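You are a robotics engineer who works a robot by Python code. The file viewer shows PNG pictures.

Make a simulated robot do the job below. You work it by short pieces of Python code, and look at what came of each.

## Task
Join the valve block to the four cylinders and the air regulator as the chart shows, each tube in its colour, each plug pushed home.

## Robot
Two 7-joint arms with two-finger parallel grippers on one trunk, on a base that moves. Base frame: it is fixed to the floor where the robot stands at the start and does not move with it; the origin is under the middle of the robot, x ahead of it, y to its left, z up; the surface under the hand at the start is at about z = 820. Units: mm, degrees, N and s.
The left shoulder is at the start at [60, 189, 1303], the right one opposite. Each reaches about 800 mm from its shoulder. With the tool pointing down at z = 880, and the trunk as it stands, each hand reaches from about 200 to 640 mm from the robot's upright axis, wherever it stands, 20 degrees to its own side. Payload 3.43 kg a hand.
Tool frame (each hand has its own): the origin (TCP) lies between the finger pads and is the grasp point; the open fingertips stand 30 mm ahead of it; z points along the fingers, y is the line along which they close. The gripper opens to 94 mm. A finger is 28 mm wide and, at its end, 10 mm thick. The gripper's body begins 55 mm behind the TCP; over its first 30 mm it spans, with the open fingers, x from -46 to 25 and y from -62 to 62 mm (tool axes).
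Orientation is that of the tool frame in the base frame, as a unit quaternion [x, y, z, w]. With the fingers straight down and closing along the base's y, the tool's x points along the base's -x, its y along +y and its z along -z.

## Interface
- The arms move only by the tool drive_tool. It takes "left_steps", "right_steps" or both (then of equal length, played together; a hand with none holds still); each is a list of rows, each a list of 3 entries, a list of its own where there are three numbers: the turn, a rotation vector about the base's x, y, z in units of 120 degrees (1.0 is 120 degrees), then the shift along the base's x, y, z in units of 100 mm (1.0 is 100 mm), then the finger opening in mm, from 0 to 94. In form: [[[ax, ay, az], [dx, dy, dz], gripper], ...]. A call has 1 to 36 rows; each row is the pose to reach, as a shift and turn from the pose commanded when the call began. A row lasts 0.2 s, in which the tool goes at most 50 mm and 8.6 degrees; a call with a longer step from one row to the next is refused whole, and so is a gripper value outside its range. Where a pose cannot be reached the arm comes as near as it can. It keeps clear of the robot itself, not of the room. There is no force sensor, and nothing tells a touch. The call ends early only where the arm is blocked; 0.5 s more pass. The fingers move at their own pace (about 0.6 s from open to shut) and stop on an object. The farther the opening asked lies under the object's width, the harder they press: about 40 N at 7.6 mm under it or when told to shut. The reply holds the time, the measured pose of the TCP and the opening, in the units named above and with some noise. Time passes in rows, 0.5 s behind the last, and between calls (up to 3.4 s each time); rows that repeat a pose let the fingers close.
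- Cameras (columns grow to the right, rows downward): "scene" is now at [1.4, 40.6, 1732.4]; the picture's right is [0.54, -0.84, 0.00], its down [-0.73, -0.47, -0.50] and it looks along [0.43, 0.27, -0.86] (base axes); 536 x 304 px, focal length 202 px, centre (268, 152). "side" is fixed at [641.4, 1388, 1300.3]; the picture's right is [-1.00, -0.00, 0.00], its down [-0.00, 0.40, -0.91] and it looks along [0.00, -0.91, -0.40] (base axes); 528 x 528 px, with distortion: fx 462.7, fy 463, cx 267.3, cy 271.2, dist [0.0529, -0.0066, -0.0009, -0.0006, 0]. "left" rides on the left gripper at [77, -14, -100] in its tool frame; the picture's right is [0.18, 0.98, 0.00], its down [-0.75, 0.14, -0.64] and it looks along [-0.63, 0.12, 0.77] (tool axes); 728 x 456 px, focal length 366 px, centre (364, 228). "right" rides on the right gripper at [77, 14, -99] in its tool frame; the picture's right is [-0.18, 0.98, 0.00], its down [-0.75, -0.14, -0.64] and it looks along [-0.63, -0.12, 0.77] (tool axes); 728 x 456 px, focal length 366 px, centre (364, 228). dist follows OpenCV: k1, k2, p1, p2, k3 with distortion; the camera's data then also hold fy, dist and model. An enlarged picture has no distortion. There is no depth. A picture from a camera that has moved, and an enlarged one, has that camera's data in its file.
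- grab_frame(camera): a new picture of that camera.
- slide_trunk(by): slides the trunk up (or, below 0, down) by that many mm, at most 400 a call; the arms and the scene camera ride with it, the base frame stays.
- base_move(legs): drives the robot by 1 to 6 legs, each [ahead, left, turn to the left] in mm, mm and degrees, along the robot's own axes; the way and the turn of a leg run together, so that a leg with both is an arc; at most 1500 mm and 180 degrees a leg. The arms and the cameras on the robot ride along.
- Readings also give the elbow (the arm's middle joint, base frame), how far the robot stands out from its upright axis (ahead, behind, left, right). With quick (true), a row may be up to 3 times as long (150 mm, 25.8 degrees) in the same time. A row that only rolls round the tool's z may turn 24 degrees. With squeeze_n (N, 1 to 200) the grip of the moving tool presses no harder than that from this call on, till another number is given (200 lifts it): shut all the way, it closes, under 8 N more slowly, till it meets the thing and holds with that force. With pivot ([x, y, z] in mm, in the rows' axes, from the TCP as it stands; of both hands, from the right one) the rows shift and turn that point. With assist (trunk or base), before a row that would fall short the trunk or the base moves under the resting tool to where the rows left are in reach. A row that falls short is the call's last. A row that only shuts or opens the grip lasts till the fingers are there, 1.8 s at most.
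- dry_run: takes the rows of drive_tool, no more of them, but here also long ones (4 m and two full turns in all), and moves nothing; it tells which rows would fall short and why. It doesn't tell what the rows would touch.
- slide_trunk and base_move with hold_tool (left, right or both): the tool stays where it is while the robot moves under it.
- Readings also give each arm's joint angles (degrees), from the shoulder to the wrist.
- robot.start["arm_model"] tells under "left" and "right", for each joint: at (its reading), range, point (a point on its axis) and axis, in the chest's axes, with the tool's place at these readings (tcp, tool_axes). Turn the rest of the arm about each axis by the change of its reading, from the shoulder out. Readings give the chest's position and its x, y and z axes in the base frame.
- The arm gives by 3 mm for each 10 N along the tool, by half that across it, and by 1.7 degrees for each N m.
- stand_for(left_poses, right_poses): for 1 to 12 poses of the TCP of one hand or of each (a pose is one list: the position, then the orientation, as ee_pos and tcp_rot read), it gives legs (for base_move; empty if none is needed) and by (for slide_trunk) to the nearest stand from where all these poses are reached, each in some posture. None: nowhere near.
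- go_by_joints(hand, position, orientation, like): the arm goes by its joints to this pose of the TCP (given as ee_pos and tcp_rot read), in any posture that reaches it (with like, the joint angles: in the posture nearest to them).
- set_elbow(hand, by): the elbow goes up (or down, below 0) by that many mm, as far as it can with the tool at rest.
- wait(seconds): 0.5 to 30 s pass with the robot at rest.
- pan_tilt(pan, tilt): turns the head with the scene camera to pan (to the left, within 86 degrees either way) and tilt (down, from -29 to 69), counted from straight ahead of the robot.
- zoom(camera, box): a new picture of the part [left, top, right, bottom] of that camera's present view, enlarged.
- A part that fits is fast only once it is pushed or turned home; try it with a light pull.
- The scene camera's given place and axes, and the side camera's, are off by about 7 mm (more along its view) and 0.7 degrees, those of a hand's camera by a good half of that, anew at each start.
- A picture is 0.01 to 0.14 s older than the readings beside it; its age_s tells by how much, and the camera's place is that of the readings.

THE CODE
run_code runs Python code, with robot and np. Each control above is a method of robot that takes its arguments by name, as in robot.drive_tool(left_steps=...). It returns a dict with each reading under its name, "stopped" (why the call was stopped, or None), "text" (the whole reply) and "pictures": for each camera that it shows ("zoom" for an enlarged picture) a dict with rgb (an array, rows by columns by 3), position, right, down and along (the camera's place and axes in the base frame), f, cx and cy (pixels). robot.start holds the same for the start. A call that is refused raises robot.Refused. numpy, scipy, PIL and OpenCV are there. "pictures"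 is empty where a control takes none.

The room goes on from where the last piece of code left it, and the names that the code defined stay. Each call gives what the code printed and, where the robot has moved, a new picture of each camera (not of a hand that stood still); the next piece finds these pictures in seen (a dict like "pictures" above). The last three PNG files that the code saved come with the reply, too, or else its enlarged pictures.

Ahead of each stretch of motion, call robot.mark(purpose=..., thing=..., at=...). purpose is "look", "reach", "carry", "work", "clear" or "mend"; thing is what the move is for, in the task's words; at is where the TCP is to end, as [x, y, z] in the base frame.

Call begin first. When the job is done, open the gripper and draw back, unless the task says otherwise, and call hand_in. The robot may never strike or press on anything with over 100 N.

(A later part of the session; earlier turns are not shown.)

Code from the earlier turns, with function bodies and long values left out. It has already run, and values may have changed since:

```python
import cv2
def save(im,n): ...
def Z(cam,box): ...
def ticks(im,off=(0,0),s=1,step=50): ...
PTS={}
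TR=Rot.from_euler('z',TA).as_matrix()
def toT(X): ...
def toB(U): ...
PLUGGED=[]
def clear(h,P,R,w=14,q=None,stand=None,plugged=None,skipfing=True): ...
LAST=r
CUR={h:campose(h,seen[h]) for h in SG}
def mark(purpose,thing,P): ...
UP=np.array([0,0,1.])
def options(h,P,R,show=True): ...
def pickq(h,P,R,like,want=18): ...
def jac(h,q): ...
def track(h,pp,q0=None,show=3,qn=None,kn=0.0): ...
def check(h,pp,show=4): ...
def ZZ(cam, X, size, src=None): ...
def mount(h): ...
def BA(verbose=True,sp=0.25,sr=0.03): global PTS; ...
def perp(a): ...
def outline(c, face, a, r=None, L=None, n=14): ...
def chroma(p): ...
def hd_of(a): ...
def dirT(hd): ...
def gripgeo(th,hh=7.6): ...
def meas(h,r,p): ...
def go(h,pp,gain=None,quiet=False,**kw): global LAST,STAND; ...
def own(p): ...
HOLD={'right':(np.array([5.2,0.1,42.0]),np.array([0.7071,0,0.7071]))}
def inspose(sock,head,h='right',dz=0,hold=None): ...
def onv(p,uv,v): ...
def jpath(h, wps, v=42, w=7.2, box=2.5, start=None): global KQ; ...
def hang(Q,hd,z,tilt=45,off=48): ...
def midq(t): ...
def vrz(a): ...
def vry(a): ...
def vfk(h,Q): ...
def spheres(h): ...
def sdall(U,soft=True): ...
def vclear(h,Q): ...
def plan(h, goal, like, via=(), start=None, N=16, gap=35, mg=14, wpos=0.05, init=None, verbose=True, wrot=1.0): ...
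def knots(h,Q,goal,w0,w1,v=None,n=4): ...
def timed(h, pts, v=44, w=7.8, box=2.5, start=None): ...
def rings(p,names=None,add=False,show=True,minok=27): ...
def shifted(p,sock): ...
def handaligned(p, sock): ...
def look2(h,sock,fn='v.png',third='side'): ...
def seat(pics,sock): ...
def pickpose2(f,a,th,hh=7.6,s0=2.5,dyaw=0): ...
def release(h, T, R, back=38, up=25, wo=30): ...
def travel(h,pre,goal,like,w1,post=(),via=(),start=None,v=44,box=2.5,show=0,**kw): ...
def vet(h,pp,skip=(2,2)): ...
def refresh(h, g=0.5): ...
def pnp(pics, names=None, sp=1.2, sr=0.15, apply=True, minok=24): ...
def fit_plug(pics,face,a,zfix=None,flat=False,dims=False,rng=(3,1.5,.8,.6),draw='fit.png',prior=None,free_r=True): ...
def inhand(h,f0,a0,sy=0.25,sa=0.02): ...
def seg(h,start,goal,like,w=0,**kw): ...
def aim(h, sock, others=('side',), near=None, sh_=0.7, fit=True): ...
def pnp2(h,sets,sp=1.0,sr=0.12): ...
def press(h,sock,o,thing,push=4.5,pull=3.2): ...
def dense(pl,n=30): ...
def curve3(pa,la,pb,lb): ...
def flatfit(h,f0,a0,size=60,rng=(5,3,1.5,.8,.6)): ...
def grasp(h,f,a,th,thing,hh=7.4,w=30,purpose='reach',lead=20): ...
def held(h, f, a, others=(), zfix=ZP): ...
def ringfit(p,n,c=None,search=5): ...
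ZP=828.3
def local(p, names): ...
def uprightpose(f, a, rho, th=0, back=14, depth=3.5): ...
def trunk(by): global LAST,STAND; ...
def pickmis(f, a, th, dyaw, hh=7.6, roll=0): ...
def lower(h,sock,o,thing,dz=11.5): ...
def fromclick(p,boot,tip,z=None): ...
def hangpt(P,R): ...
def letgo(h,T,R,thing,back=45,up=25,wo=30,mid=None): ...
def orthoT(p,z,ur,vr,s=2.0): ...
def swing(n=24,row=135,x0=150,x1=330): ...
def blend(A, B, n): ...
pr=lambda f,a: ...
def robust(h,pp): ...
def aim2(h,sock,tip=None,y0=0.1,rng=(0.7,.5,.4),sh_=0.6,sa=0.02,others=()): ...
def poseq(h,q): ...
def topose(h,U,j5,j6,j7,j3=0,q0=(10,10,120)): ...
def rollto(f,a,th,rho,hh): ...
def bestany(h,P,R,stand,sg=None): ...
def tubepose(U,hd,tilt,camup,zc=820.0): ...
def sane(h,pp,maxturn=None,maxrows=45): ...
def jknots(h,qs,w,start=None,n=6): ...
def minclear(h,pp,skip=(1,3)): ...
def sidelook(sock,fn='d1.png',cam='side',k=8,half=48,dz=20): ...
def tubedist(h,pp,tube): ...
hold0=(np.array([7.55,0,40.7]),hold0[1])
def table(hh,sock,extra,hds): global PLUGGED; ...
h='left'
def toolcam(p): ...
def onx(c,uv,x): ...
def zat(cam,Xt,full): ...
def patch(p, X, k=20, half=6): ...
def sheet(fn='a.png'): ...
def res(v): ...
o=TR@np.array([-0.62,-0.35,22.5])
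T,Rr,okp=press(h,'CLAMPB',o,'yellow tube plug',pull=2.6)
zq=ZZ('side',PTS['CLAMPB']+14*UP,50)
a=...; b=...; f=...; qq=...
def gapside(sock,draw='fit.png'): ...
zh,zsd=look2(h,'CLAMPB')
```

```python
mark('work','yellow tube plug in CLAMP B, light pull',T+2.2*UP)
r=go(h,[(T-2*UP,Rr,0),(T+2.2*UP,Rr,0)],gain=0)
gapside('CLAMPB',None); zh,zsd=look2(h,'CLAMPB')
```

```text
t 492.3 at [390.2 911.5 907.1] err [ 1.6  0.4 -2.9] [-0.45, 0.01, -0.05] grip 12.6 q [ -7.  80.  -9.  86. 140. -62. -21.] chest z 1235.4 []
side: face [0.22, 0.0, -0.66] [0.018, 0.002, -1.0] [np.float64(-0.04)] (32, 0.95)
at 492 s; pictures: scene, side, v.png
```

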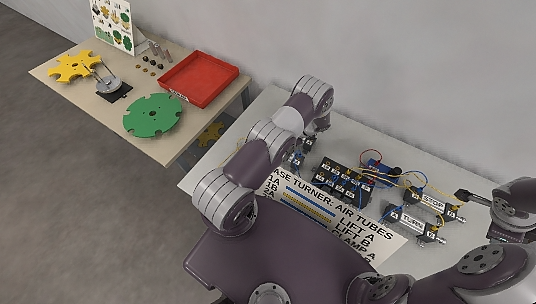

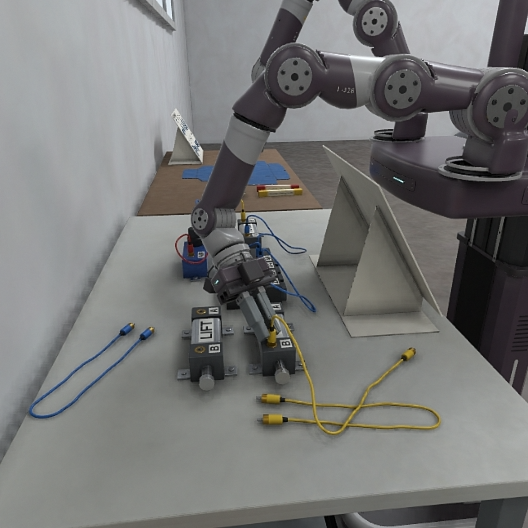

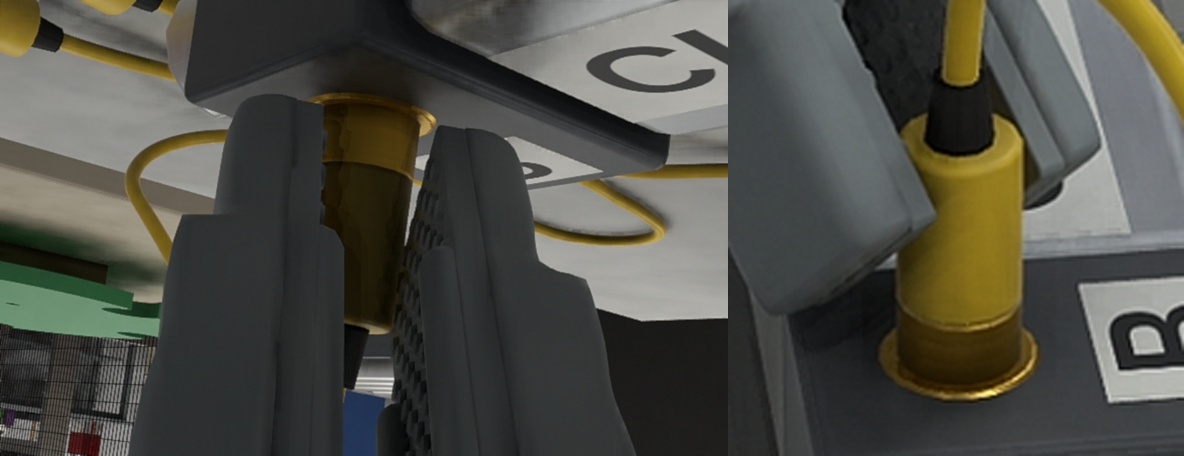

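```python
PLUGGED.append('CLAMPB')
r=letgo(h,T,Rr,'yellow tube plug in CLAMP B',back=45,up=20,wo=28)
zd=dict(Z('side',[385,330,433,378]),cam='side'); save(ticks(zd['rgb']),'a.png')
zs=dict(Z('side',[240,280,460,500]),cam='side'); save(ticks(zs['rgb']),'b.png')
```

```text
DRY: every row is in reach
t 494.0 at [406.7 883.  955.6] err [ 0.9 -1.4 -1.3] [-0.04, 0.21, -0.05] grip 28.4 q [-10.  75. -11.  85. 144. -69. -25.] chest z 1235.4 []
at 494 s; pictures: scene, left, side, a.png, b.png
```

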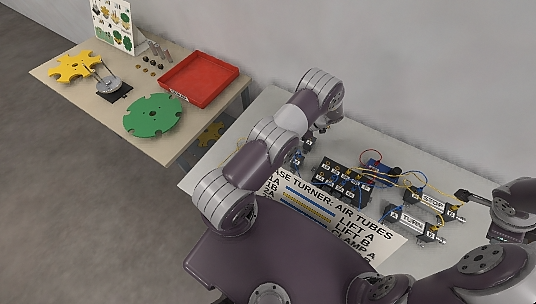

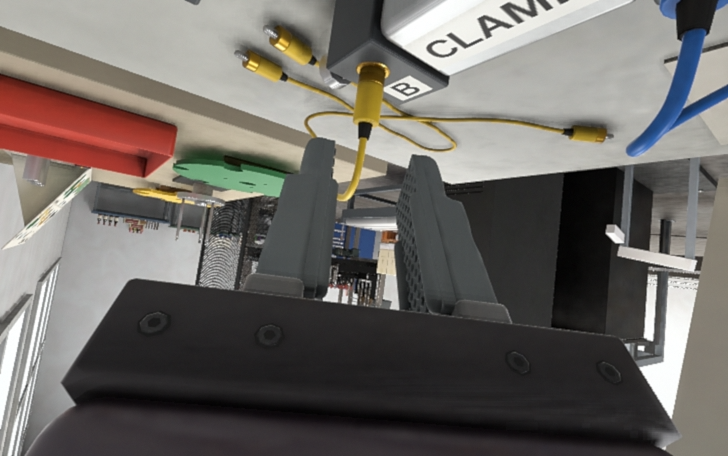

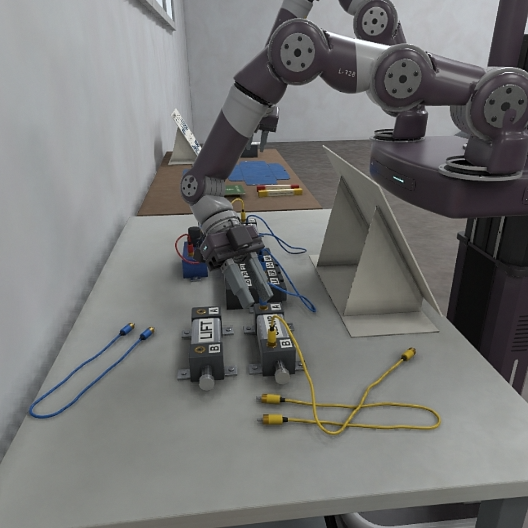

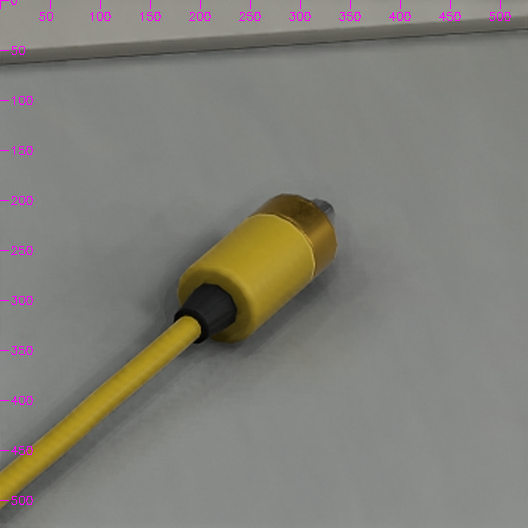

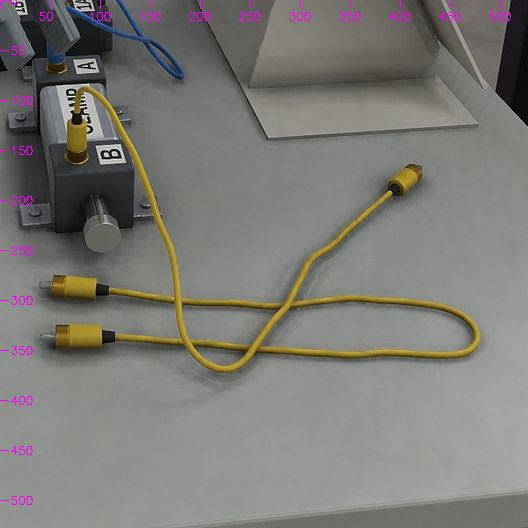

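```python
f0,a0=fromclick(zd,(192,325),(328,205))
zh=own(ZZ(h,f0-14*a0,70))
fY,aY,b,qq=fit_plug([zd,zh],f0,a0,zfix=ZP,flat=True,rng=(3,1.5,.8,.6)); print(toT(fY),hd_of(aY),b,qq)
Pp,Rp,hold=pickpose2(fY,aY,44,7.9); print('  ',toT(Pp),clear(h,Pp,Rp,24)); options(h,Pp,Rp)
for hd in (-135,-120,-105,-90,-75,-60,-45):
    Pi,Ri=inspose('2B',hd,h,hold=hold0); print('2B',hd,min(list(clear(h,Pi,Ri,26).values())[1:])); options(h,Pi,Ri)
pl=own(dict(robot.grab_frame(camera=h)['pictures'][h],cam=h)); zl=own(dict(Z(h,[280,40,630,260]),cam=h)); save(ticks(zl['rgb']),'a.png')
```

```text
click length 46.1 [148.9 943.2 828.3] -139.5
[121.3 919.6 828.3] -139.7472312519738 [np.float64(-0.12), np.float64(-0.6)] (72, 0.61)
   [147.1 941.4 852. ] {'fing': (41, 'chart'), 'body': (40, 'table'), 'cam': (55, 'chart'), 'wrist': (83, 'table')}
   (1, 1, 1) [38. 51. 52. 76.  2. 46.  0.] psi 178 m 9 (40, 'table')
   (1, 1, -1) [ 38.  78.  -2. 112.   2.  36.  -0.] psi 188 m 19 (40, 'table')
2B -135 (42, 'lift')
   (-1, -1, 1) [  -8.   86.    8.   38. -145.  -82.   37.] psi 132 m 19 (4, 'block')
2B -120 (41, 'lift')
   (-1, -1, 1) [  -6.   75.   13.   55. -135.  -67.   35.] psi 144 m 29 (4, 'block')
2B -105 (41, 'pCLAMPA')
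   (1, 1, -1) [  -4.   75.    2.   79.   60.   55. -151.] psi 156 m 0 (4, 'block')
   (-1, -1, 1) [  -4.   68.   18.   69. -121.  -56.   31.] psi 154 m 43 (4, 'block')
2B -90 (1, 'pCLAMPA')
   (1, 1, -1) [  -4.   74.   -4.   96.   80.   47. -161.] psi 166 m 8 (1, 'pCLAMPA')
   (-1, -1, 1) [  -4.   55.   36.   69. -105.  -48.   27.] psi 160 m 59 (1, 'pCLAMPA')
2B -75 (1, 'pCLAMPA')
   (1, 1, -1) [  -5.   38.   66.   56.   89.   43. -152.] psi 160 m 12 (1, 'pCLAMPA')
   (-1, -1, 1) [ -5.  53.  33.  84. -80. -43.  14.] psi 170 m 59 (1, 'pCLAMPA')
2B -60 (25, 'pCLAMPA')
   (1, 1, -1) [  -9.   28.   81.   54.  110.   37. -156.] psi 162 m 14 (4, 'block')
   (-1, -1, 1) [ -9.  47.  41.  88. -55. -44.   5.] psi 176 m 54 (4, 'block')
   (-1, -1, -1) [ -9.  64.   9. 109. -50. -47.  -2.] psi 182 m 35 (4, 'block')
2B -45 (31, 'p2A')
   (1, 1, -1) [ -15.   20.   90.   54.  138.   33. -165.] psi 164 m 5 (4, 'block')
   (-1, -1, 1) [-15.  39.  54.  85. -32. -44.   1.] psi 178 m 41 (4, 'block')
   (-1, -1, -1) [-15.  46.  41.  95. -30. -48.  -1.] psi 182 m 52 (4, 'block')
at 494 s; pictures: fit.png, a.png
```

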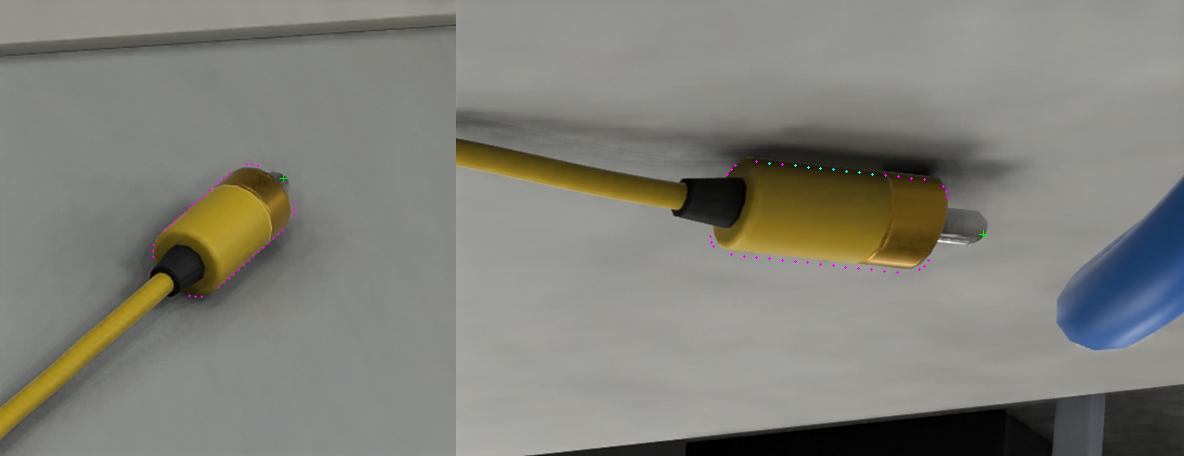

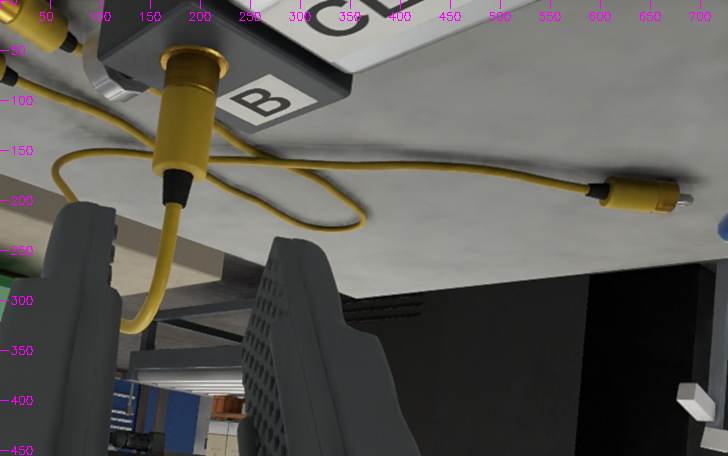

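```python
f0,a0=fromclick(zd,(192,325),(328,205)); fY,aY,b,qq=fit_plug([zd],f0,a0,zfix=ZP,flat=True,draw=None); print(toT(fY),hd_of(aY))
la=[(77,108),(85,89),(110,100),(135,150),(160,210),(175,270),(183,335),(200,360),(225,369),(250,350),(285,305),(312,260),(350,228),(385,196)]
lb=[(172,210),(165,270),(140,322),(75,210),(55,175),(70,153),(120,151),(200,161),(300,163),(450,167),(520,176),(588,189)]
curve3(zs,la,zl,lb)
Pp,Rp,hold=pickpose2(fY,aY,44,7.9); goal=(Pp+34*UP,Rp)
k1=topose(h,(385,885,1020),122,-38,-18,j3=-3,q0=(-5,50,110))[1]
k2=topose(h,(300,935,1040),80,0,-10,j3=0,q0=(15,40,120))[1]
k3=topose(h,(205,950,975),35,24,-3,j3=2,q0=(30,50,120))[1]
qe=pickq(h,goal[0],goal[1],[38,70,2,115,2,36,0]); q0=np.array(LAST[h+'_joint angles'],float)
K=jknots(h,[q0,k1,k2,k3,qe],26); print(toT(K[-1][0]),toT(goal[0])); K[-1]=(goal[0],goal[1],26)
pp=timed(h,K,v=44,box=2.5)
ok=vet(h,pp) and robust(h,pp) and sane(h,pp); check(h,pp,2); print(ok)
```

```text
click length 46.1 [148.9 943.2 828.3] -139.5
[121.5 919.8 828.3] -139.7925156738171
(77, 108) [([377.0, 934.0, 910.0], np.float64(0.02), np.float64(0.2)), ([380.0, 957.0, 924.0], np.float64(0.22), np.float64(0.1)), ([375.0, 916.0, 900.0], np.float64(0.57), np.float64(0.7))]
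(85, 89) [([373.0, 944.0, 931.0], np.float64(0.11), np.float64(0.1)), ([374.0, 951.0, 935.0], np.float64(0.16), np.float64(0.3)), ([366.0, 894.0, 902.0], np.float64(0.68), np.float64(0.1))]
(110, 100) [([349.0, 899.0, 894.0], np.float64(0.72), np.float64(0.0))]
(135, 150) [([345.0, 979.0, 903.0], np.float64(0.05), np.float64(0.7)), ([349.0, 1002.0, 919.0], np.float64(0.2), np.float64(1.5)), ([339.0, 945.0, 880.0], np.float64(0.61), np.float64(0.8))]
(160, 210) [([338.0, 1036.0, 897.0], np.float64(0.24), np.float64(3.0)), ([331.0, 995.0, 865.0], np.float64(0.52), np.float64(1.1))]
(175, 270) [([334.0, 1065.0, 874.0], np.float64(0.28), np.float64(2.6)), ([330.0, 1039.0, 851.0], np.float64(0.44), np.float64(1.9))]
(183, 335) [([335.0, 1093.0, 849.0], np.float64(0.34), np.float64(1.0)), ([334.0, 1086.0, 842.0], np.float64(0.37), np.float64(0.6))]
(200, 360) [([328.0, 1106.0, 841.0], np.float64(0.35), np.float64(0.0)), ([327.0, 1101.0, 836.0], np.float64(0.37), np.float64(0.4))]
(225, 369) [([317.0, 1120.0, 847.0], np.float64(0.32), np.float64(0.5)), ([311.0, 1100.0, 826.0], np.float64(0.41), np.float64(0.2))]
(250, 350) [([302.0, 1120.0, 859.0], np.float64(0.28), np.float64(3.2)), ([293.0, 1087.0, 827.0], np.float64(0.46), np.float64(1.1))]
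(285, 305) [([272.0, 1082.0, 854.0], np.float64(0.02), np.float64(2.0)), ([284.0, 1116.0, 886.0], np.float64(0.22), np.float64(2.7)), ([261.0, 1052.0, 828.0], np.float64(0.57), np.float64(0.9))]
(312, 260) [([230.0, 1010.0, 827.0], np.float64(0.71), np.float64(0.6))]
(350, 228) [([192.0, 977.0, 825.0], np.float64(0.84), np.float64(1.7))]
(385, 196) [([154.0, 946.0, 827.0], np.float64(0.98), np.float64(0.5))]
[ 385.  885. 1020.] [  3.  31. -80.] [-10.  46.  -3. 117. 122. -38. -18.]
[ 300.  935. 1040.] [ 11.   4. -92.] [ 18.  28.   0. 141.  80.   0. -10.]
[205. 950. 975.] [  -5.  -23. -106.] [ 42.  44.   2. 133.  35.  24.  -3.]
[147.3 941.7 886.1] [147.3 941.6 886.1]
rows 20 end q [ 38.  75.  -7. 120.   2.  37.  -0.] margin 1.0 clear 26.0 row 2 sphere 0
DRY: every row is in reach
[([2.0, 37.0, -0.0], 0.89, 14), ([2.0, 40.0, -0.0], 0.83, 41), ([2.0, 46.0, 0.0], 0.51, 74)]
turn 133 direct 114 rows 20 OK
0 [406. 884. 961.] [-22.  40. -61.] [-10.  73. -11.  88. 143. -67. -25.] ('fing', (41, 'pCLAMPB'))
2 [397. 890. 995.] [-10.  38. -69.] [-10.  60.  -9. 104. 134. -53. -22.] ('fing', (61, 'pCLAMPB'))
4 [ 384.  887. 1020.] [  2.  31. -80.] [ -9.  48.  -7. 119. 122. -38. -18.] ('fing', (83, 'pCLAMPB'))
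6 [ 351.  905. 1035.] [  9.  19. -87.] [ -0.  36.  -4. 133. 105. -20. -14.] ('body', (94, 'chart'))
8 [ 303.  934. 1037.] [ 10.   4. -92.] [ 17.  30.  -2. 141.  86.  -1. -15.] ('body', (60, 'chart'))
10 [ 259.  953. 1013.] [  6.  -9. -96.] [ 33.  40. -10. 144.  60.  13.  -8.] ('cam', (46, 'chart'))
12 [216. 953. 982.] [  -3.  -21. -104.] [ 41.  48.  -9. 140.  40.  22.  -4.] ('cam', (42, 'chart'))
14 [187. 942. 956.] [ -12.  -27. -115.] [ 42.  56.  -8. 135.  25.  28.  -2.] ('cam', (42, 'chart'))
16 [164. 940. 923.] [ -24.  -30. -127.] [ 40.  66.  -8. 127.  12.  33.  -1.] ('fing', (40, 'chart'))
18 [149. 941. 891.] [ -32.  -29. -138.] [ 38.  74.  -7. 120.   3.  37.  -0.] ('fing', (41, 'chart'))
19 [147. 942. 886.] [ -34.  -28. -140.] [ 38.  75.  -7. 120.   2.  37.  -0.] ('fing', (41, 'chart'))
rows 20 min margin 1 worst (40, 11, ('cam', (40, 'chart')))
True
at 494 s; pictures: scene, side
```

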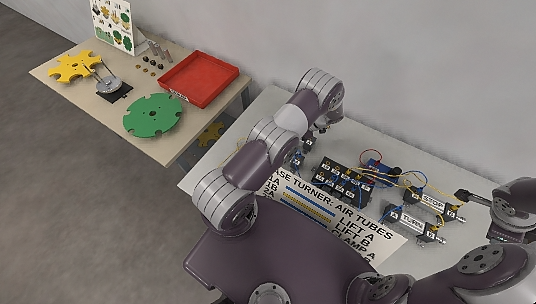

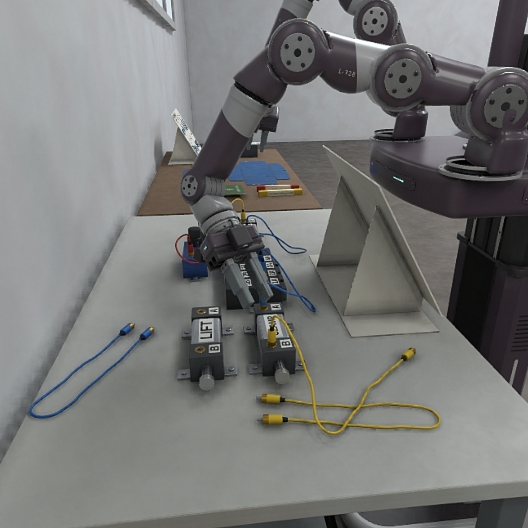

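```python
k1=topose(h,(395,895,1015),122,-38,-18,j3=-3,q0=(-5,50,110))[1]
k2=topose(h,(330,975,1020),82,0,-10,j3=3,q0=(15,40,120))[1]
k3=topose(h,(220,990,960),35,25,-3,j3=5,q0=(30,50,120))[1]
K=jknots(h,[q0,k1,k2,k3,qe],26); K[-1]=(goal[0],goal[1],26)
pp=timed(h,K,v=44,box=2.5)
ok=vet(h,pp) and robust(h,pp) and sane(h,pp); check(h,pp,4)
tubeY=np.array([toB(x) for x in [(377,933,907),(374,948,933),(360,975,932),(338,1036,897),(334,1065,874),(335,1090,845),(311,1100,826),(261,1052,828),(230,1010,827),(154,946,827)]])
td=tubedist(h,pp,tubeY); print(td)
if ok and min(td)[0]>=25:
    mark('reach','free plug of the yellow tube from CLAMP B',goal[0]); r=go(h,pp)
```

```text
[ 395.  895. 1015.] [  2.  31. -78.] [ -8.  48.  -3. 115. 122. -38. -18.]
[ 330.  975. 1020.] [ 12.   5. -85.] [ 23.  33.   3. 131.  82.   0. -10.]
[220. 990. 960.] [  -1.  -22. -102.] [ 46.  46.   5. 125.  35.  25.  -3.]
rows 20 end q [ 38.  72.  -3. 117.   2.  37.  -0.] margin 13.0 clear 25.0 row 2 sphere 0
DRY: every row is in reach
[([2.0, 37.0, -0.0], 0.89, 13), ([2.0, 40.0, -0.0], 0.88, 24), ([2.0, 46.0, 0.0], 0.7, 50)]
turn 135 direct 114 rows 20 OK
0 [406. 885. 961.] [-21.  40. -61.] [-10.  73. -11.  88. 143. -67. -25.] ('fing', (41, 'pCLAMPB'))
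4 [ 394.  899. 1015.] [  3.  30. -78.] [ -7.  49.  -7. 118. 121. -36. -18.] ('fing', (74, 'pCLAMPB'))
8 [ 320.  981. 1014.] [ 11.   2. -86.] [ 26.  35.   1. 132.  77.   3. -10.] ('fing', (86, 'pCLAMPB'))
12 [220. 989. 960.] [  -1.  -22. -102.] [ 46.  52.  -5. 130.  35.  25.  -4.] ('cam', (80, 'chart'))
16 [166. 954. 911.] [ -23.  -30. -127.] [ 42.  66.  -4. 122.  11.  34.  -1.] ('fing', (53, 'chart'))
19 [147. 942. 886.] [ -34.  -28. -140.] [ 38.  72.  -3. 117.   2.  37.  -0.] ('fing', (41, 'chart'))
rows 20 min margin 13 worst (41, 0, ('fing', (41, 'pCLAMPB')))
[(45, 'fing'), (48, 'fing'), (56, 'fing'), (63, 'fing'), (65, 'fing'), (61, 'fing'), (58, 'fing'), (60, 'fing'), (58, 'fing'), (59, 'fing'), (71, 'fing'), (86, 'fing'), (99, 'fing'), (88, 'fing'), (77, 'fing'), (64, 'fing'), (52, 'fing'), (41, 'fing'), (36, 'fing'), (35, 'fing')]
t 498.5 at [146.8 941.7 887.1] err [-0.9  0.2  1.8] [-0.14, 0.17, 0.34] grip 26.8 q [ 38.  72.  -2. 117.   2.  37.  -0.] chest z 1235.5 []
at 498 s; pictures: scene, left, side
```

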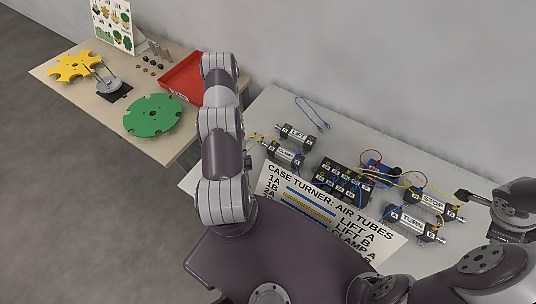

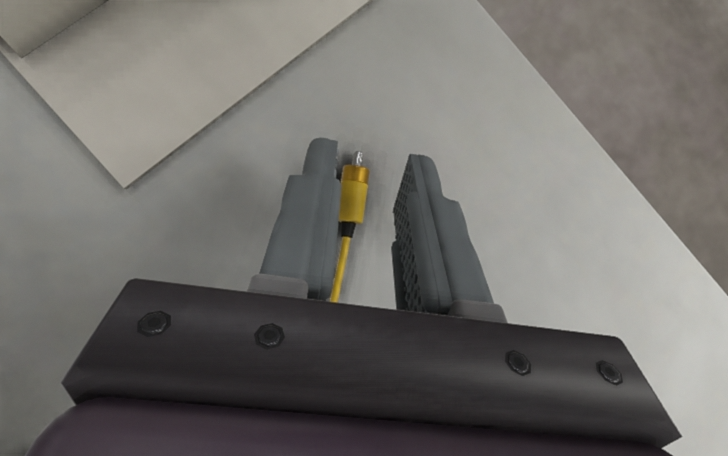

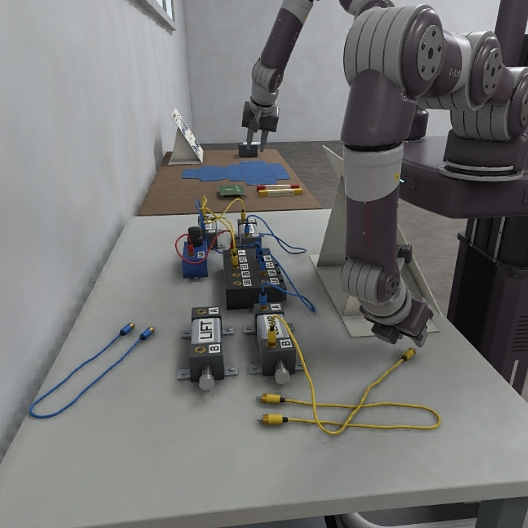

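```python
p=refresh(h); f,a=flatfit(h,fY,aY); fY,aY=f,a
```

```text
settled [-0.4 -0.4  1.2]
plug [123.  918.7 828.3] -136.5 [np.float64(-0.34)] (34, 0.76)
at 498 s; pictures: fit.png
```

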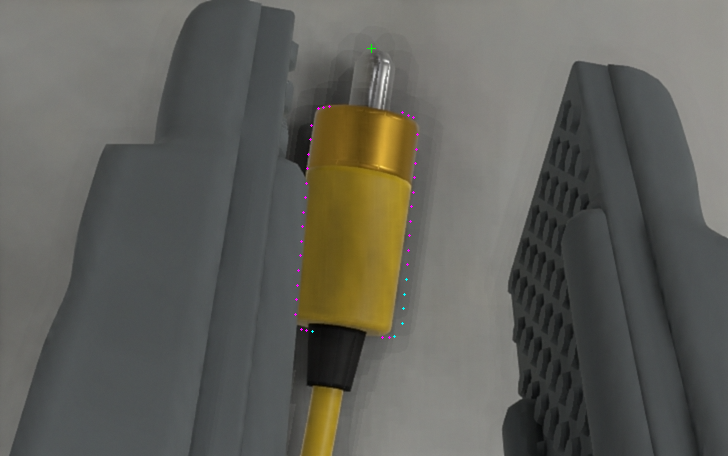

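```python
zh=own(ZZ(h,fY-14*aY,60)); save(ticks(zh['rgb']),'a.png')
f,a,b,qq=fit_plug([zh],fY,dirT(-139.5),zfix=ZP,flat=True,rng=(1.8,1.2,.8,.6)); print(toT(f),hd_of(a),b,qq)
```

```text
[122.8 918.8 828.3] -139.37935543360598 [np.float64(-0.25)] (34, 0.69)
at 498 s; pictures: a.png, fit.png
```

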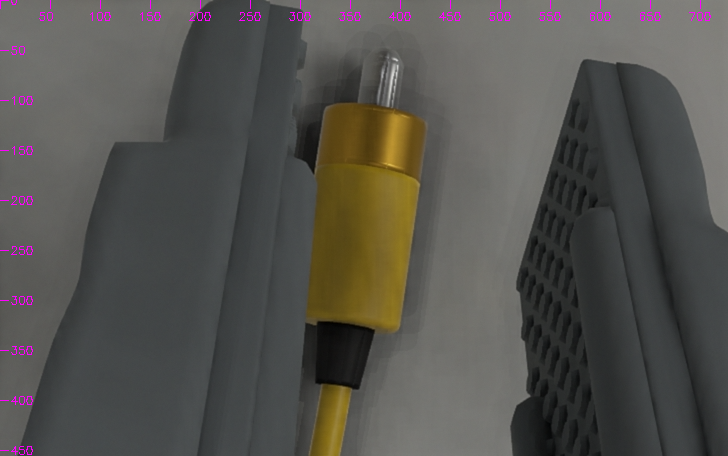

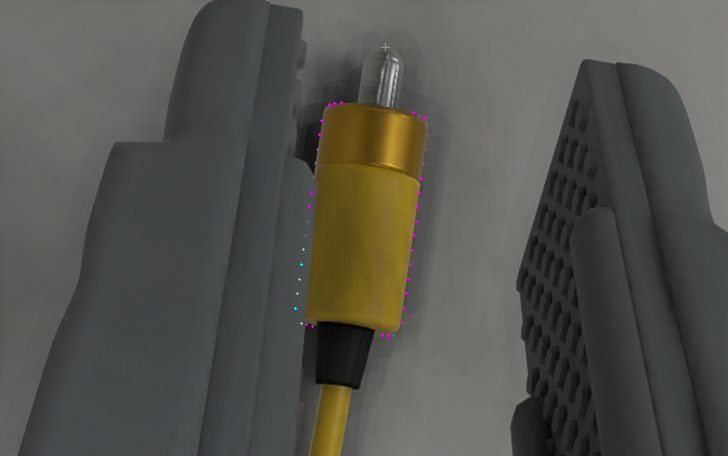

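```python
fY,aY=f,a; CUR[h]=(CUR[h][0]+0.6*UP,CUR[h][1])
r=grasp(h,fY,aY,44,'free plug of the yellow tube from CLAMP B',hh=7.9,w=26)
held(h,fY,aY)
```

```text
{'fing': (40, 'chart'), 'body': (41, 'table'), 'cam': (54, 'chart'), 'wrist': (83, 'table')}
DRY: every row is in reach
t 500.1 at [149.1 941.2 851.5] err [ 1.5  0.9 -1.4] [0.08, -0.05, -0.17] grip 12.4 q [ 38.  78.  -1. 111.   3.  36.  -0.] chest z 1235.6 []
C0 z 819.8
in tool [9.0, 0.24, 41.99] [0.72, 0.008, 0.694] planned [7.79, 0.0, 40.55] [np.float64(-0.07)] (24, 0.85)
at 500 s; pictures: scene, left, side, fit.png
```

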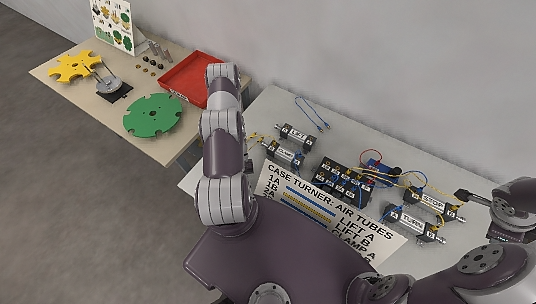

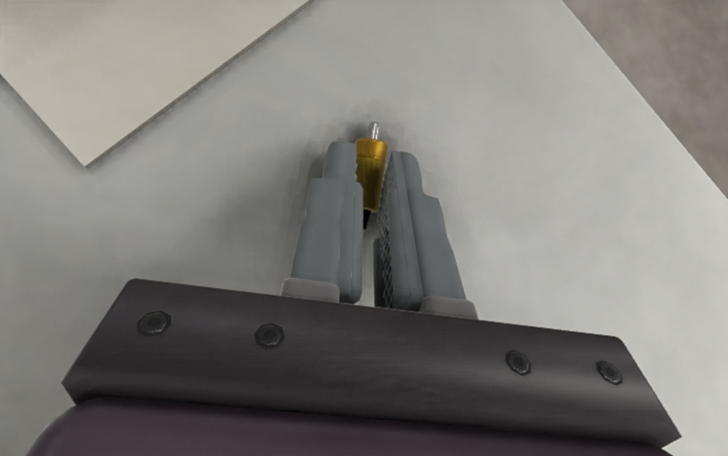

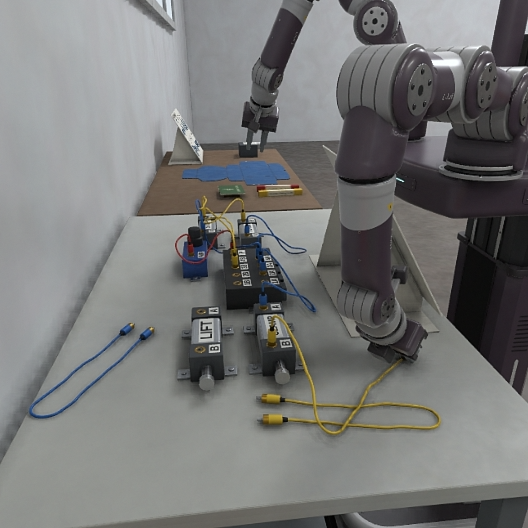

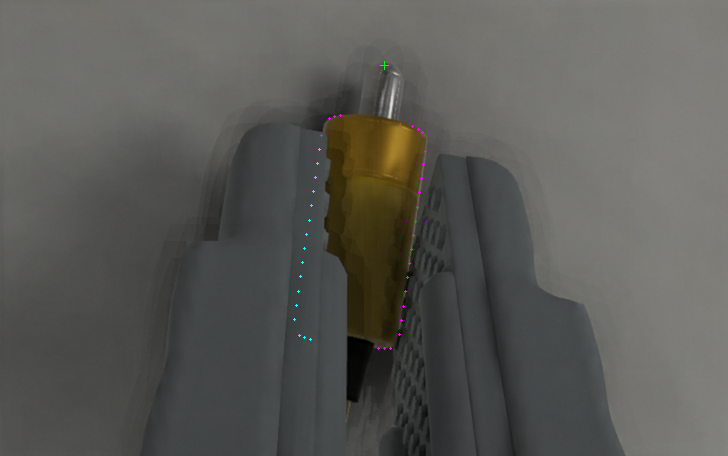

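```python
P,R=CUR[h]; pre=[(P+25*UP,R,0)]; q0=track(h,pre,show=0)[-1]
ks=[topose(h,(225,965,1030),-20,36,2,j3=2,q0=(35,40,120))[1],topose(h,(370,920,1160),-58,16,6,j3=6,q0=(15,15,120))[1],topose(h,(430,790,1130),-72,-14,8,j3=10,q0=(-5,20,120))[1],topose(h,(420,695,1030),-58,-38,2,j3=12,q0=(-8,40,115))[1]]
Pi,Ri=inspose('2B',-60,h,dz=22); gpre=(Pi+26*UP,Ri)
qe=pickq(h,gpre[0],gpre[1],[-9,55,12,112,-51,-47,-1]); print(qe.round(),toT(Pi))
K=jknots(h,[q0]+ks+[qe],0,start=pre[-1]); K[-1]=(gpre[0],gpre[1],0)
pp=timed(h,pre+K+[(Pi,Ri,0,20)],v=42,box=3)
ok=vet(h,pp) and robust(h,pp) and sane(h,pp); check(h,pp,3)
S0=PTS['CLAMPB']+36*UP
def plugpath(pp,S0,st=2):
    for i,(P_,R_,w_) in enumerate(pp):
        a_=R_@HOLD[h][1]; f_=P_+R_@HOLD[h][0]; b_=f_-36*a_
        if i%st==0 or i==len(pp)-1: print(i,'tip',toT(f_+10*a_).round(),'boot',toT(b_).round(),'dist',np.linalg.norm(b_-S0).round(),'a',(a_@TR).round(2).tolist())
plugpath(pp,S0); print(ok)
```

```text
[ 225.  965. 1030.] [ -22.    4. -176.] [ 20.  35.   2. 129. -20.  36.   2.]
[ 370.  920. 1160.] [ 25.  16. 137.] [  5.   8.   6. 131. -58.  16.   6.]
[ 430.  790. 1130.] [ 33. -14. 112.] [ -1.  17.  10. 124. -72. -14.   8.]
[ 420.  695. 1030.] [ 27. -36. 116.] [ -5.  38.  12. 119. -58. -38.   2.]
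[ -9.  54.  11. 113. -53. -45.   2.] [409.  662.6 928.4]
rows 29 end q [ -9.  73. -18. 126. -50. -47.  -2.] margin 0.0 clear 17.0 row 26 sphere 1
DRY: every row is in reach
[([-50.0, -47.0, -2.0], 0.85, 10), ([-53.0, -45.0, 2.0], 0.69, 14), ([107.0, 36.0, -152.0], 0.34, 38)]
0 [150. 941. 859.] [ -33.  -28. -140.] [ 38.  76.  -1. 112.   3.  36.  -1.] ('fing', (45, 'chart'))
3 [178. 953. 938.] [ -32.  -17. -152.] [ 31.  60.  -3. 123.  -4.  36.   0.] ('body', (50, 'chart'))
6 [ 214.  963. 1013.] [ -25.    0. -171.] [ 22.  44.  -7. 132. -17.  36.   2.] ('body', (54, 'chart'))
9 [ 263.  970. 1070.] [-12.  13. 172.] [ 16.  32. -10. 137. -30.  33.   4.] ('body', (70, 'chart'))
12 [ 318.  961. 1123.] [  7.  20. 157.] [ 10.  24. -13. 140. -44.  26.   5.] ('body', (101, 'chart'))
15 [ 368.  921. 1156.] [ 24.  16. 138.] [  5.  19. -15. 142. -59.  16.   8.] ('body', (128, 'chart'))
18 [ 413.  845. 1146.] [ 33.  -1. 120.] [  1.  31. -26. 147. -70.  -2.   9.] ('cam', (135, 'chart'))
21 [ 428.  751. 1101.] [ 31. -23. 112.] [ -2.  41. -24. 141. -65. -24.   3.] ('cam', (130, 'chart'))
24 [ 416.  682. 1001.] [ 25. -37. 117.] [ -7.  61. -20. 134. -54. -42.  -0.] ('fing', (73, 'p2A'))
27 [409. 663. 932.] [ 23. -40. 120.] [ -9.  73. -18. 126. -51. -47.  -1.] ('fing', (22, 'p2A'))
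28 [409. 663. 928.] [ 23. -40. 120.] [ -9.  73. -18. 126. -50. -47.  -2.] ('fing', (21, 'p2A'))
rows 29 min margin 0 worst (21, 28, ('fing', (21, 'p2A')))
0 tip [115. 912. 835.] boot [150. 942. 835.] dist 239.0 a [-0.76, -0.65, -0.0]
2 tip [128. 924. 880.] boot [166. 949. 883.] dist 213.0 a [-0.83, -0.56, -0.07]
4 tip [152. 943. 933.] boot [194. 959. 942.] dist 188.0 a [-0.92, -0.35, -0.2]
6 tip [179. 960. 975.] boot [222. 965. 990.] dist 179.0 a [-0.94, -0.11, -0.32]
8 tip [ 216.  977. 1010.] boot [ 257.  971. 1031.] dist 177.0 a [-0.89, 0.12, -0.44]
10 tip [ 261.  987. 1044.] boot [ 296.  971. 1069.] dist 185.0 a [-0.77, 0.34, -0.55]
12 tip [ 309.  984. 1077.] boot [ 336.  960. 1106.] dist 206.0 a [-0.58, 0.52, -0.63]
14 tip [ 355.  964. 1105.] boot [ 371.  934. 1136.] dist 230.0 a [-0.36, 0.65, -0.67]
16 tip [ 397.  921. 1112.] boot [ 403.  889. 1145.] dist 243.0 a [-0.13, 0.69, -0.72]
18 tip [ 433.  858. 1100.] boot [ 430.  830. 1137.] dist 257.0 a [0.07, 0.61, -0.79]
20 tip [ 450.  783. 1076.] boot [ 442.  763. 1116.] dist 277.0 a [0.19, 0.44, -0.88]
22 tip [ 445.  713. 1025.] boot [ 437.  703. 1069.] dist 288.0 a [0.16, 0.22, -0.96]
24 tip [431. 664. 955.] boot [ 428.  662. 1001.] dist 292.0 a [0.06, 0.06, -1.0]
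26 tip [422. 643. 898.] boot [422. 643. 944.] dist 296.0 a [0.0, 0.0, -1.0]
28 tip [421. 642. 883.] boot [421. 642. 929.] dist 295.0 a [0.0, -0.0, -1.0]
False
at 500 s; pictures: scene, side
```

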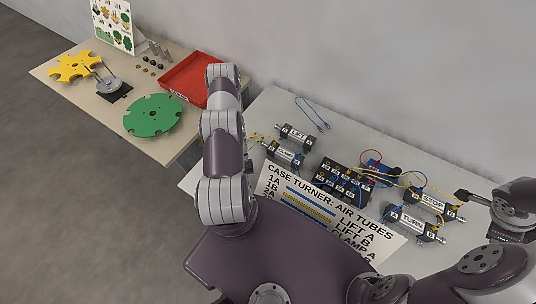

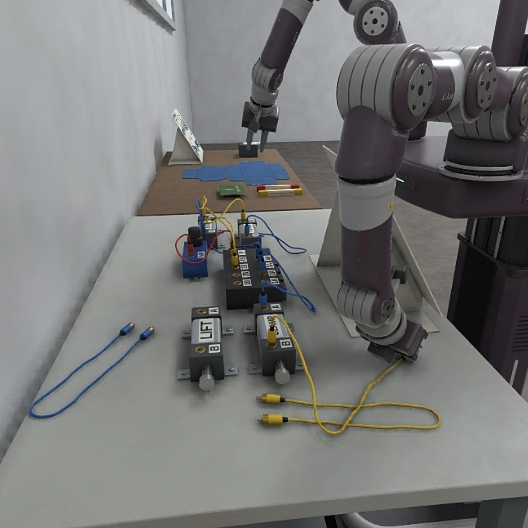

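```python
ks=[topose(h,(230,975,1025),-22,36,2,j3=2,q0=(35,40,120))[1],topose(h,(355,905,1140),-60,16,6,j3=3,q0=(15,15,120))[1],topose(h,(405,780,1110),-70,-14,6,j3=3,q0=(-5,20,120))[1],topose(h,(408,695,1025),-57,-37,1,j3=6,q0=(-8,40,115))[1]]
qe=pickq(h,gpre[0],gpre[1],[-9,60,5,117,-51,-47,-1])
K=jknots(h,[q0]+ks+[qe],0,start=pre[-1]); K[-1]=(gpre[0],gpre[1],0)
k=int(np.argmin([abs(toT(x[0])[2]-1010)+(999 if toT(x[0])[1]>800 else 0) for x in K])); print(k,len(K),toT(K[k][0]))
ppA=timed(h,pre+K[:k+1],v=42,box=3); Krest=K[k+1:]
ok=vet(h,ppA); robust(h,ppA); check(h,ppA,3)
if ok and sane(h,ppA) and minclear(h,ppA)>30:
    mark('carry','yellow tube plug from CLAMP B to 2B',Pi); r=go(h,ppA)
    save(ZZ('side',toB((420,800,950)),380)['rgb'],'a.png'); save(ZZ('scene',toB((420,800,900)),420)['rgb'],'b.png')
```

```text
[ 230.  975. 1025.] [ -22.    5. -177.] [ 21.  36.   2. 127. -22.  36.   2.]
[ 355.  905. 1140.] [ 22.  15. 133.] [  2.  11.   3. 135. -60.  16.   6.]
[ 405.  780. 1110.] [ 29. -15. 111.] [ -2.  21.   3. 131. -70. -14.   6.]
[ 408.  695. 1025.] [ 25. -34. 116.] [ -6.  41.   6. 124. -57. -37.   1.]
31 35 [ 407.2  686.  1007.9]
rows 26 end q [ -7.  60. -23. 137. -55. -40.   0.] margin 0.0 clear 48.0 row 2 sphere 0
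DRY: every row is in reach
[([-55.0, -40.0, 0.0], 0.85, 8), ([-57.0, -39.0, 3.0], 0.59, 24), ([93.0, 32.0, -140.0], 0.31, 38)]
0 [150. 942. 859.] [ -33.  -28. -140.] [ 38.  77.  -1. 112.   3.  36.  -1.] ('fing', (45, 'chart'))
3 [180. 960. 930.] [ -32.  -17. -152.] [ 32.  62.  -4. 121.  -4.  37.   0.] ('body', (57, 'chart'))
6 [ 218.  973. 1003.] [ -26.   -0. -170.] [ 24.  46.  -7. 130. -17.  36.   2.] ('cam', (61, 'chart'))
9 [ 256.  974. 1058.] [-14.  13. 172.] [ 16.  35. -10. 136. -31.  33.   4.] ('body', (69, 'chart'))
12 [ 302.  957. 1104.] [  2.  20. 154.] [  9.  26. -12. 140. -46.  27.   6.] ('body', (82, 'chart'))
15 [ 348.  914. 1135.] [ 19.  17. 136.] [  3.  20. -13. 143. -59.  17.   7.] ('body', (103, 'chart'))
18 [ 389.  839. 1127.] [ 28.  -0. 119.] [ -0.  30. -25. 147. -71.  -0.  10.] ('cam', (114, 'chart'))
21 [ 408.  747. 1087.] [ 27. -23. 111.] [ -3.  42. -26. 144. -65. -22.   3.] ('cam', (112, 'chart'))
24 [ 408.  689. 1014.] [ 24. -35. 117.] [ -6.  58. -23. 138. -55. -39.   0.] ('fing', (81, 'p2A'))
25 [ 407.  686. 1008.] [ 24. -36. 117.] [ -7.  60. -23. 137. -55. -40.   0.] ('fing', (75, 'p2A'))
rows 26 min margin 0 worst (45, 0, ('fing', (45, 'chart')))
turn 167 direct 128 rows 26 OK
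arm room ((94, 'chest'), 5)
t 505.8 at [ 406.9  685.1 1008.1] err [-0.5 -1.7  0.4] [0.1, 0.17, -0.13] grip 12.4 q [ -7.  45.   4. 124. -56. -39.   1.] chest z 1232.3 []
at 506 s; pictures: scene, left, side, a.png, b.png
```

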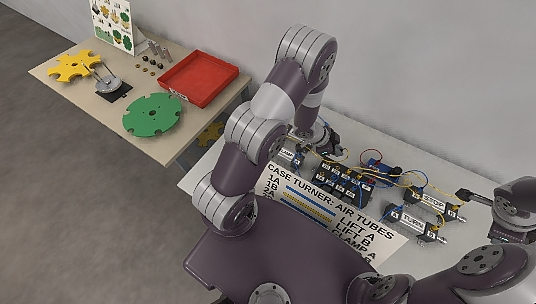

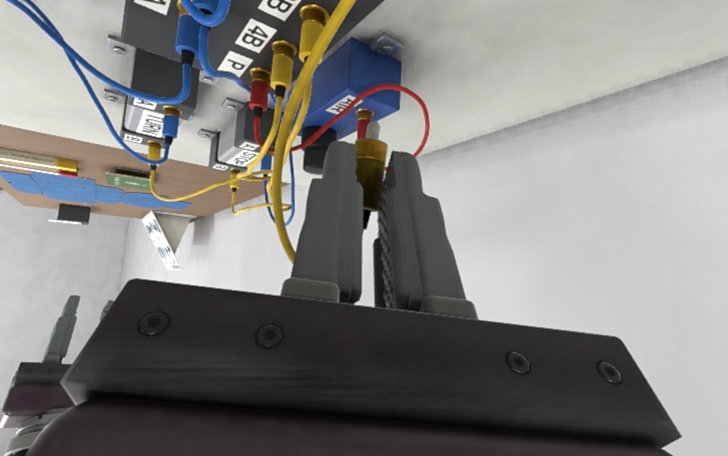

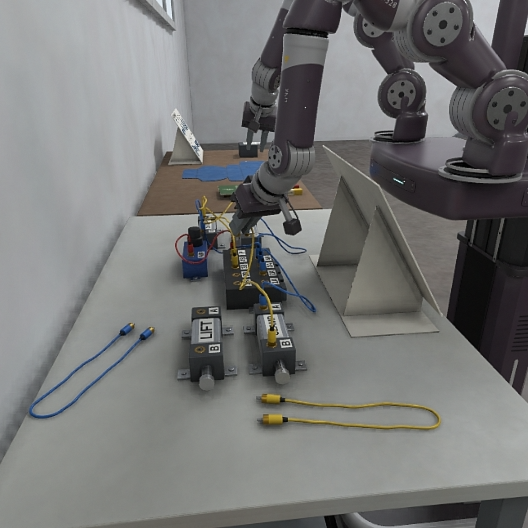

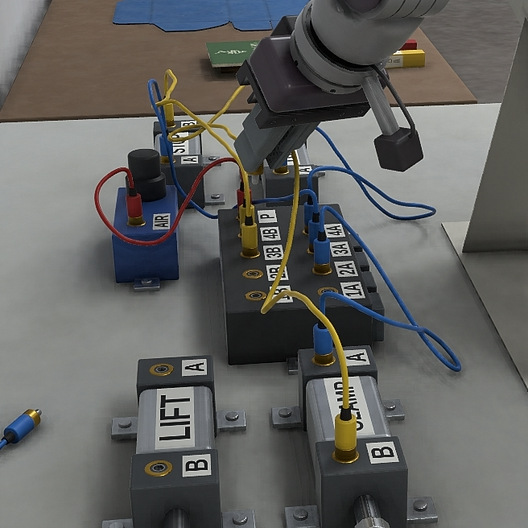

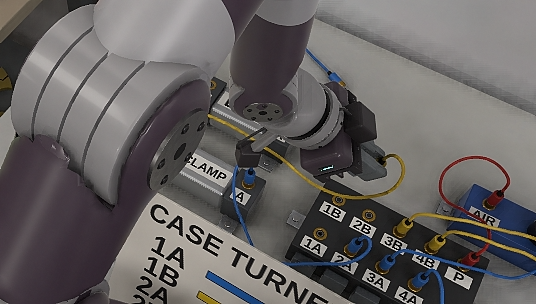

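```python
za=ZZ('side',toB((410,760,950)),260); zb=ZZ('scene',toB((410,720,950)),260)
save(ticks(za['rgb']),'a.png'); save(ticks(cv2.resize(zb['rgb'],None,fx=2,fy=2,interpolation=cv2.INTER_CUBIC),s=2),'b.png')
pl=own(dict(robot.grab_frame(camera=h)['pictures'][h],cam=h)); save(ticks(pl['rgb']),'c.png')
```

```text
at 506 s; pictures: a.png, b.png, c.png
```

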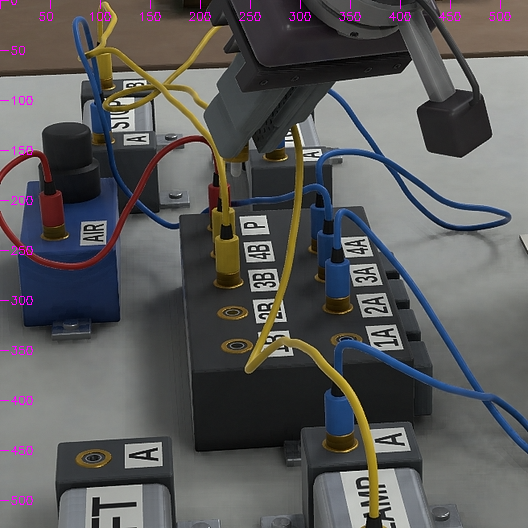

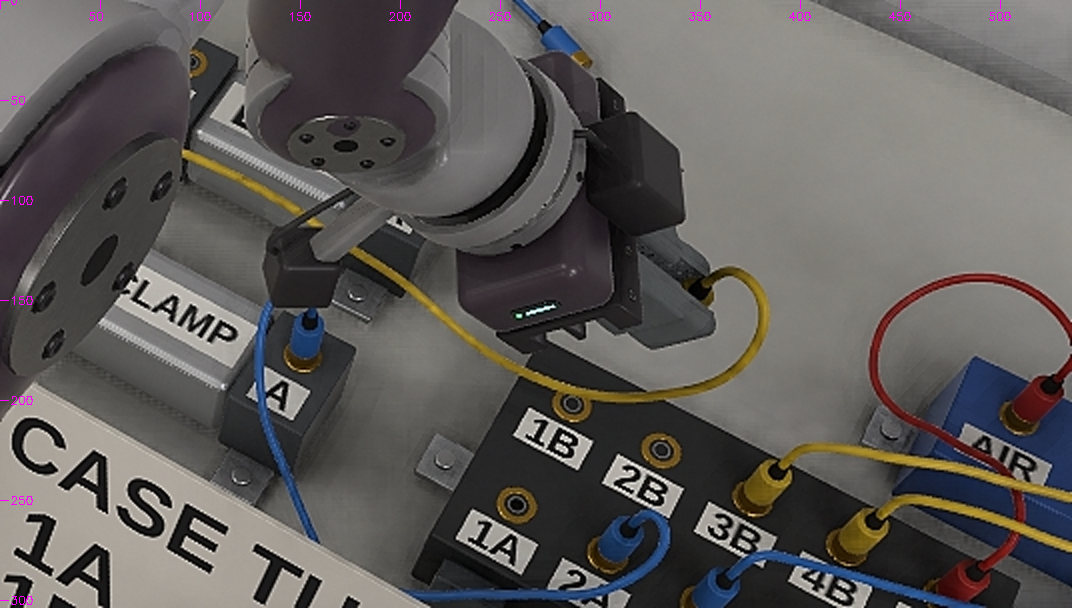

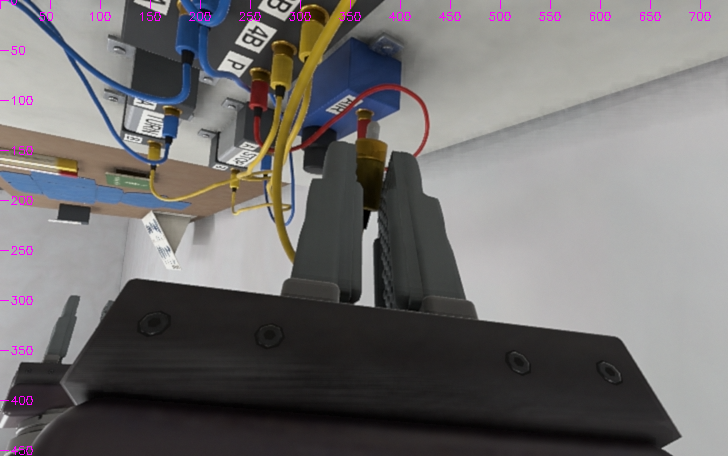

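```python
la=[(296,125),(299,160),(297,210),(290,260),(280,305),(262,348),(249,369),(265,352),(283,341),(320,357),(355,405),(372,460),(374,515)]
lb=[(355,143),(365,135),(378,145),(382,162),(372,181),(350,193),(320,198),(290,196),(260,186),(230,168),(200,143),(175,124),(150,108),(120,88),(93,77)]
curve3(za,la,zb,lb)
print('hand cam'); curve3(pl,[(291,258),(278,215),(277,170),(290,120),(315,55),(345,3)],zb,lb)
```

```text
(296, 125) [([384.0, 651.0, 984.0], np.float64(0.25), np.float64(0.8))]
(299, 160) [([384.0, 661.0, 968.0], np.float64(0.3), np.float64(1.4))]
(297, 210) [([387.0, 678.0, 946.0], np.float64(0.37), np.float64(0.8))]
(290, 260) [([393.0, 698.0, 925.0], np.float64(0.43), np.float64(0.5))]
(280, 305) [([400.0, 723.0, 910.0], np.float64(0.51), np.float64(0.2))]
(262, 348) [([411.0, 742.0, 895.0], np.float64(0.56), np.float64(0.1))]
(249, 369) [([418.0, 740.0, 883.0], np.float64(0.55), np.float64(0.2))]
(265, 352) [([411.0, 773.0, 908.0], np.float64(0.65), np.float64(0.1))]
(283, 341) [([405.0, 809.0, 931.0], np.float64(0.77), np.float64(0.2))]
(320, 357) [([394.0, 879.0, 955.0], np.float64(0.98), np.float64(0.7))]
(355, 405) [([389.0, 889.0, 943.0], np.float64(0.99), np.float64(21.6))]
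(372, 460) [([391.0, 896.0, 925.0], np.float64(0.99), np.float64(39.6))]
(374, 515) [([396.0, 903.0, 906.0], np.float64(0.99), np.float64(52.0))]
hand cam
(291, 258) [([401.0, 640.0, 1021.0], np.float64(0.12), np.float64(1.7)), ([341.0, 766.0, 1025.0], np.float64(0.67), np.float64(0.3))]
(278, 215) [([393.0, 639.0, 1003.0], np.float64(0.18), np.float64(0.2)), ([341.0, 762.0, 1022.0], np.float64(0.66), np.float64(0.1))]
(277, 170) [([389.0, 646.0, 985.0], np.float64(0.23), np.float64(0.7)), ([343.0, 757.0, 1017.0], np.float64(0.64), np.float64(0.5))]
(290, 120) [([388.0, 657.0, 968.0], np.float64(0.29), np.float64(0.4)), ([345.0, 753.0, 1011.0], np.float64(0.63), np.float64(0.2))]
(315, 55) [([389.0, 672.0, 947.0], np.float64(0.35), np.float64(0.7)), ([351.0, 747.0, 999.0], np.float64(0.6), np.float64(0.2))]
(345, 3) [([394.0, 684.0, 931.0], np.float64(0.39), np.float64(0.4)), ([358.0, 742.0, 985.0], np.float64(0.58), np.float64(0.2))]
at 506 s; pictures: none, as the robot has not moved
```

```python
pp=timed(h,Krest+[(Pi,Ri,0,18)],v=26,box=2)
if vet(h,pp) and sane(h,pp):
    r=go(h,pp)
    save(ZZ('side',toB((410,720,910)),230)['rgb'],'a.png'); save(ZZ('scene',toB((410,700,900)),230)['rgb'],'b.png')
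```

```text
rows 6 end q [ -9.  60.   7. 113. -51. -46.  -0.] margin 24.0 clear 17.0 row 3 sphere 1
DRY: every row is in reach
turn 6 direct 6 rows 6 OK
t 507.7 at [408.5 662.3 928.1] err [-1.8 -1.4 -1.2] [0.05, -0.07, 0.07] grip 12.4 q [ -9.  59.   8. 113. -50. -47.  -1.] chest z 1232.2 []
at 508 s; pictures: scene, left, side, a.png, b.png
```

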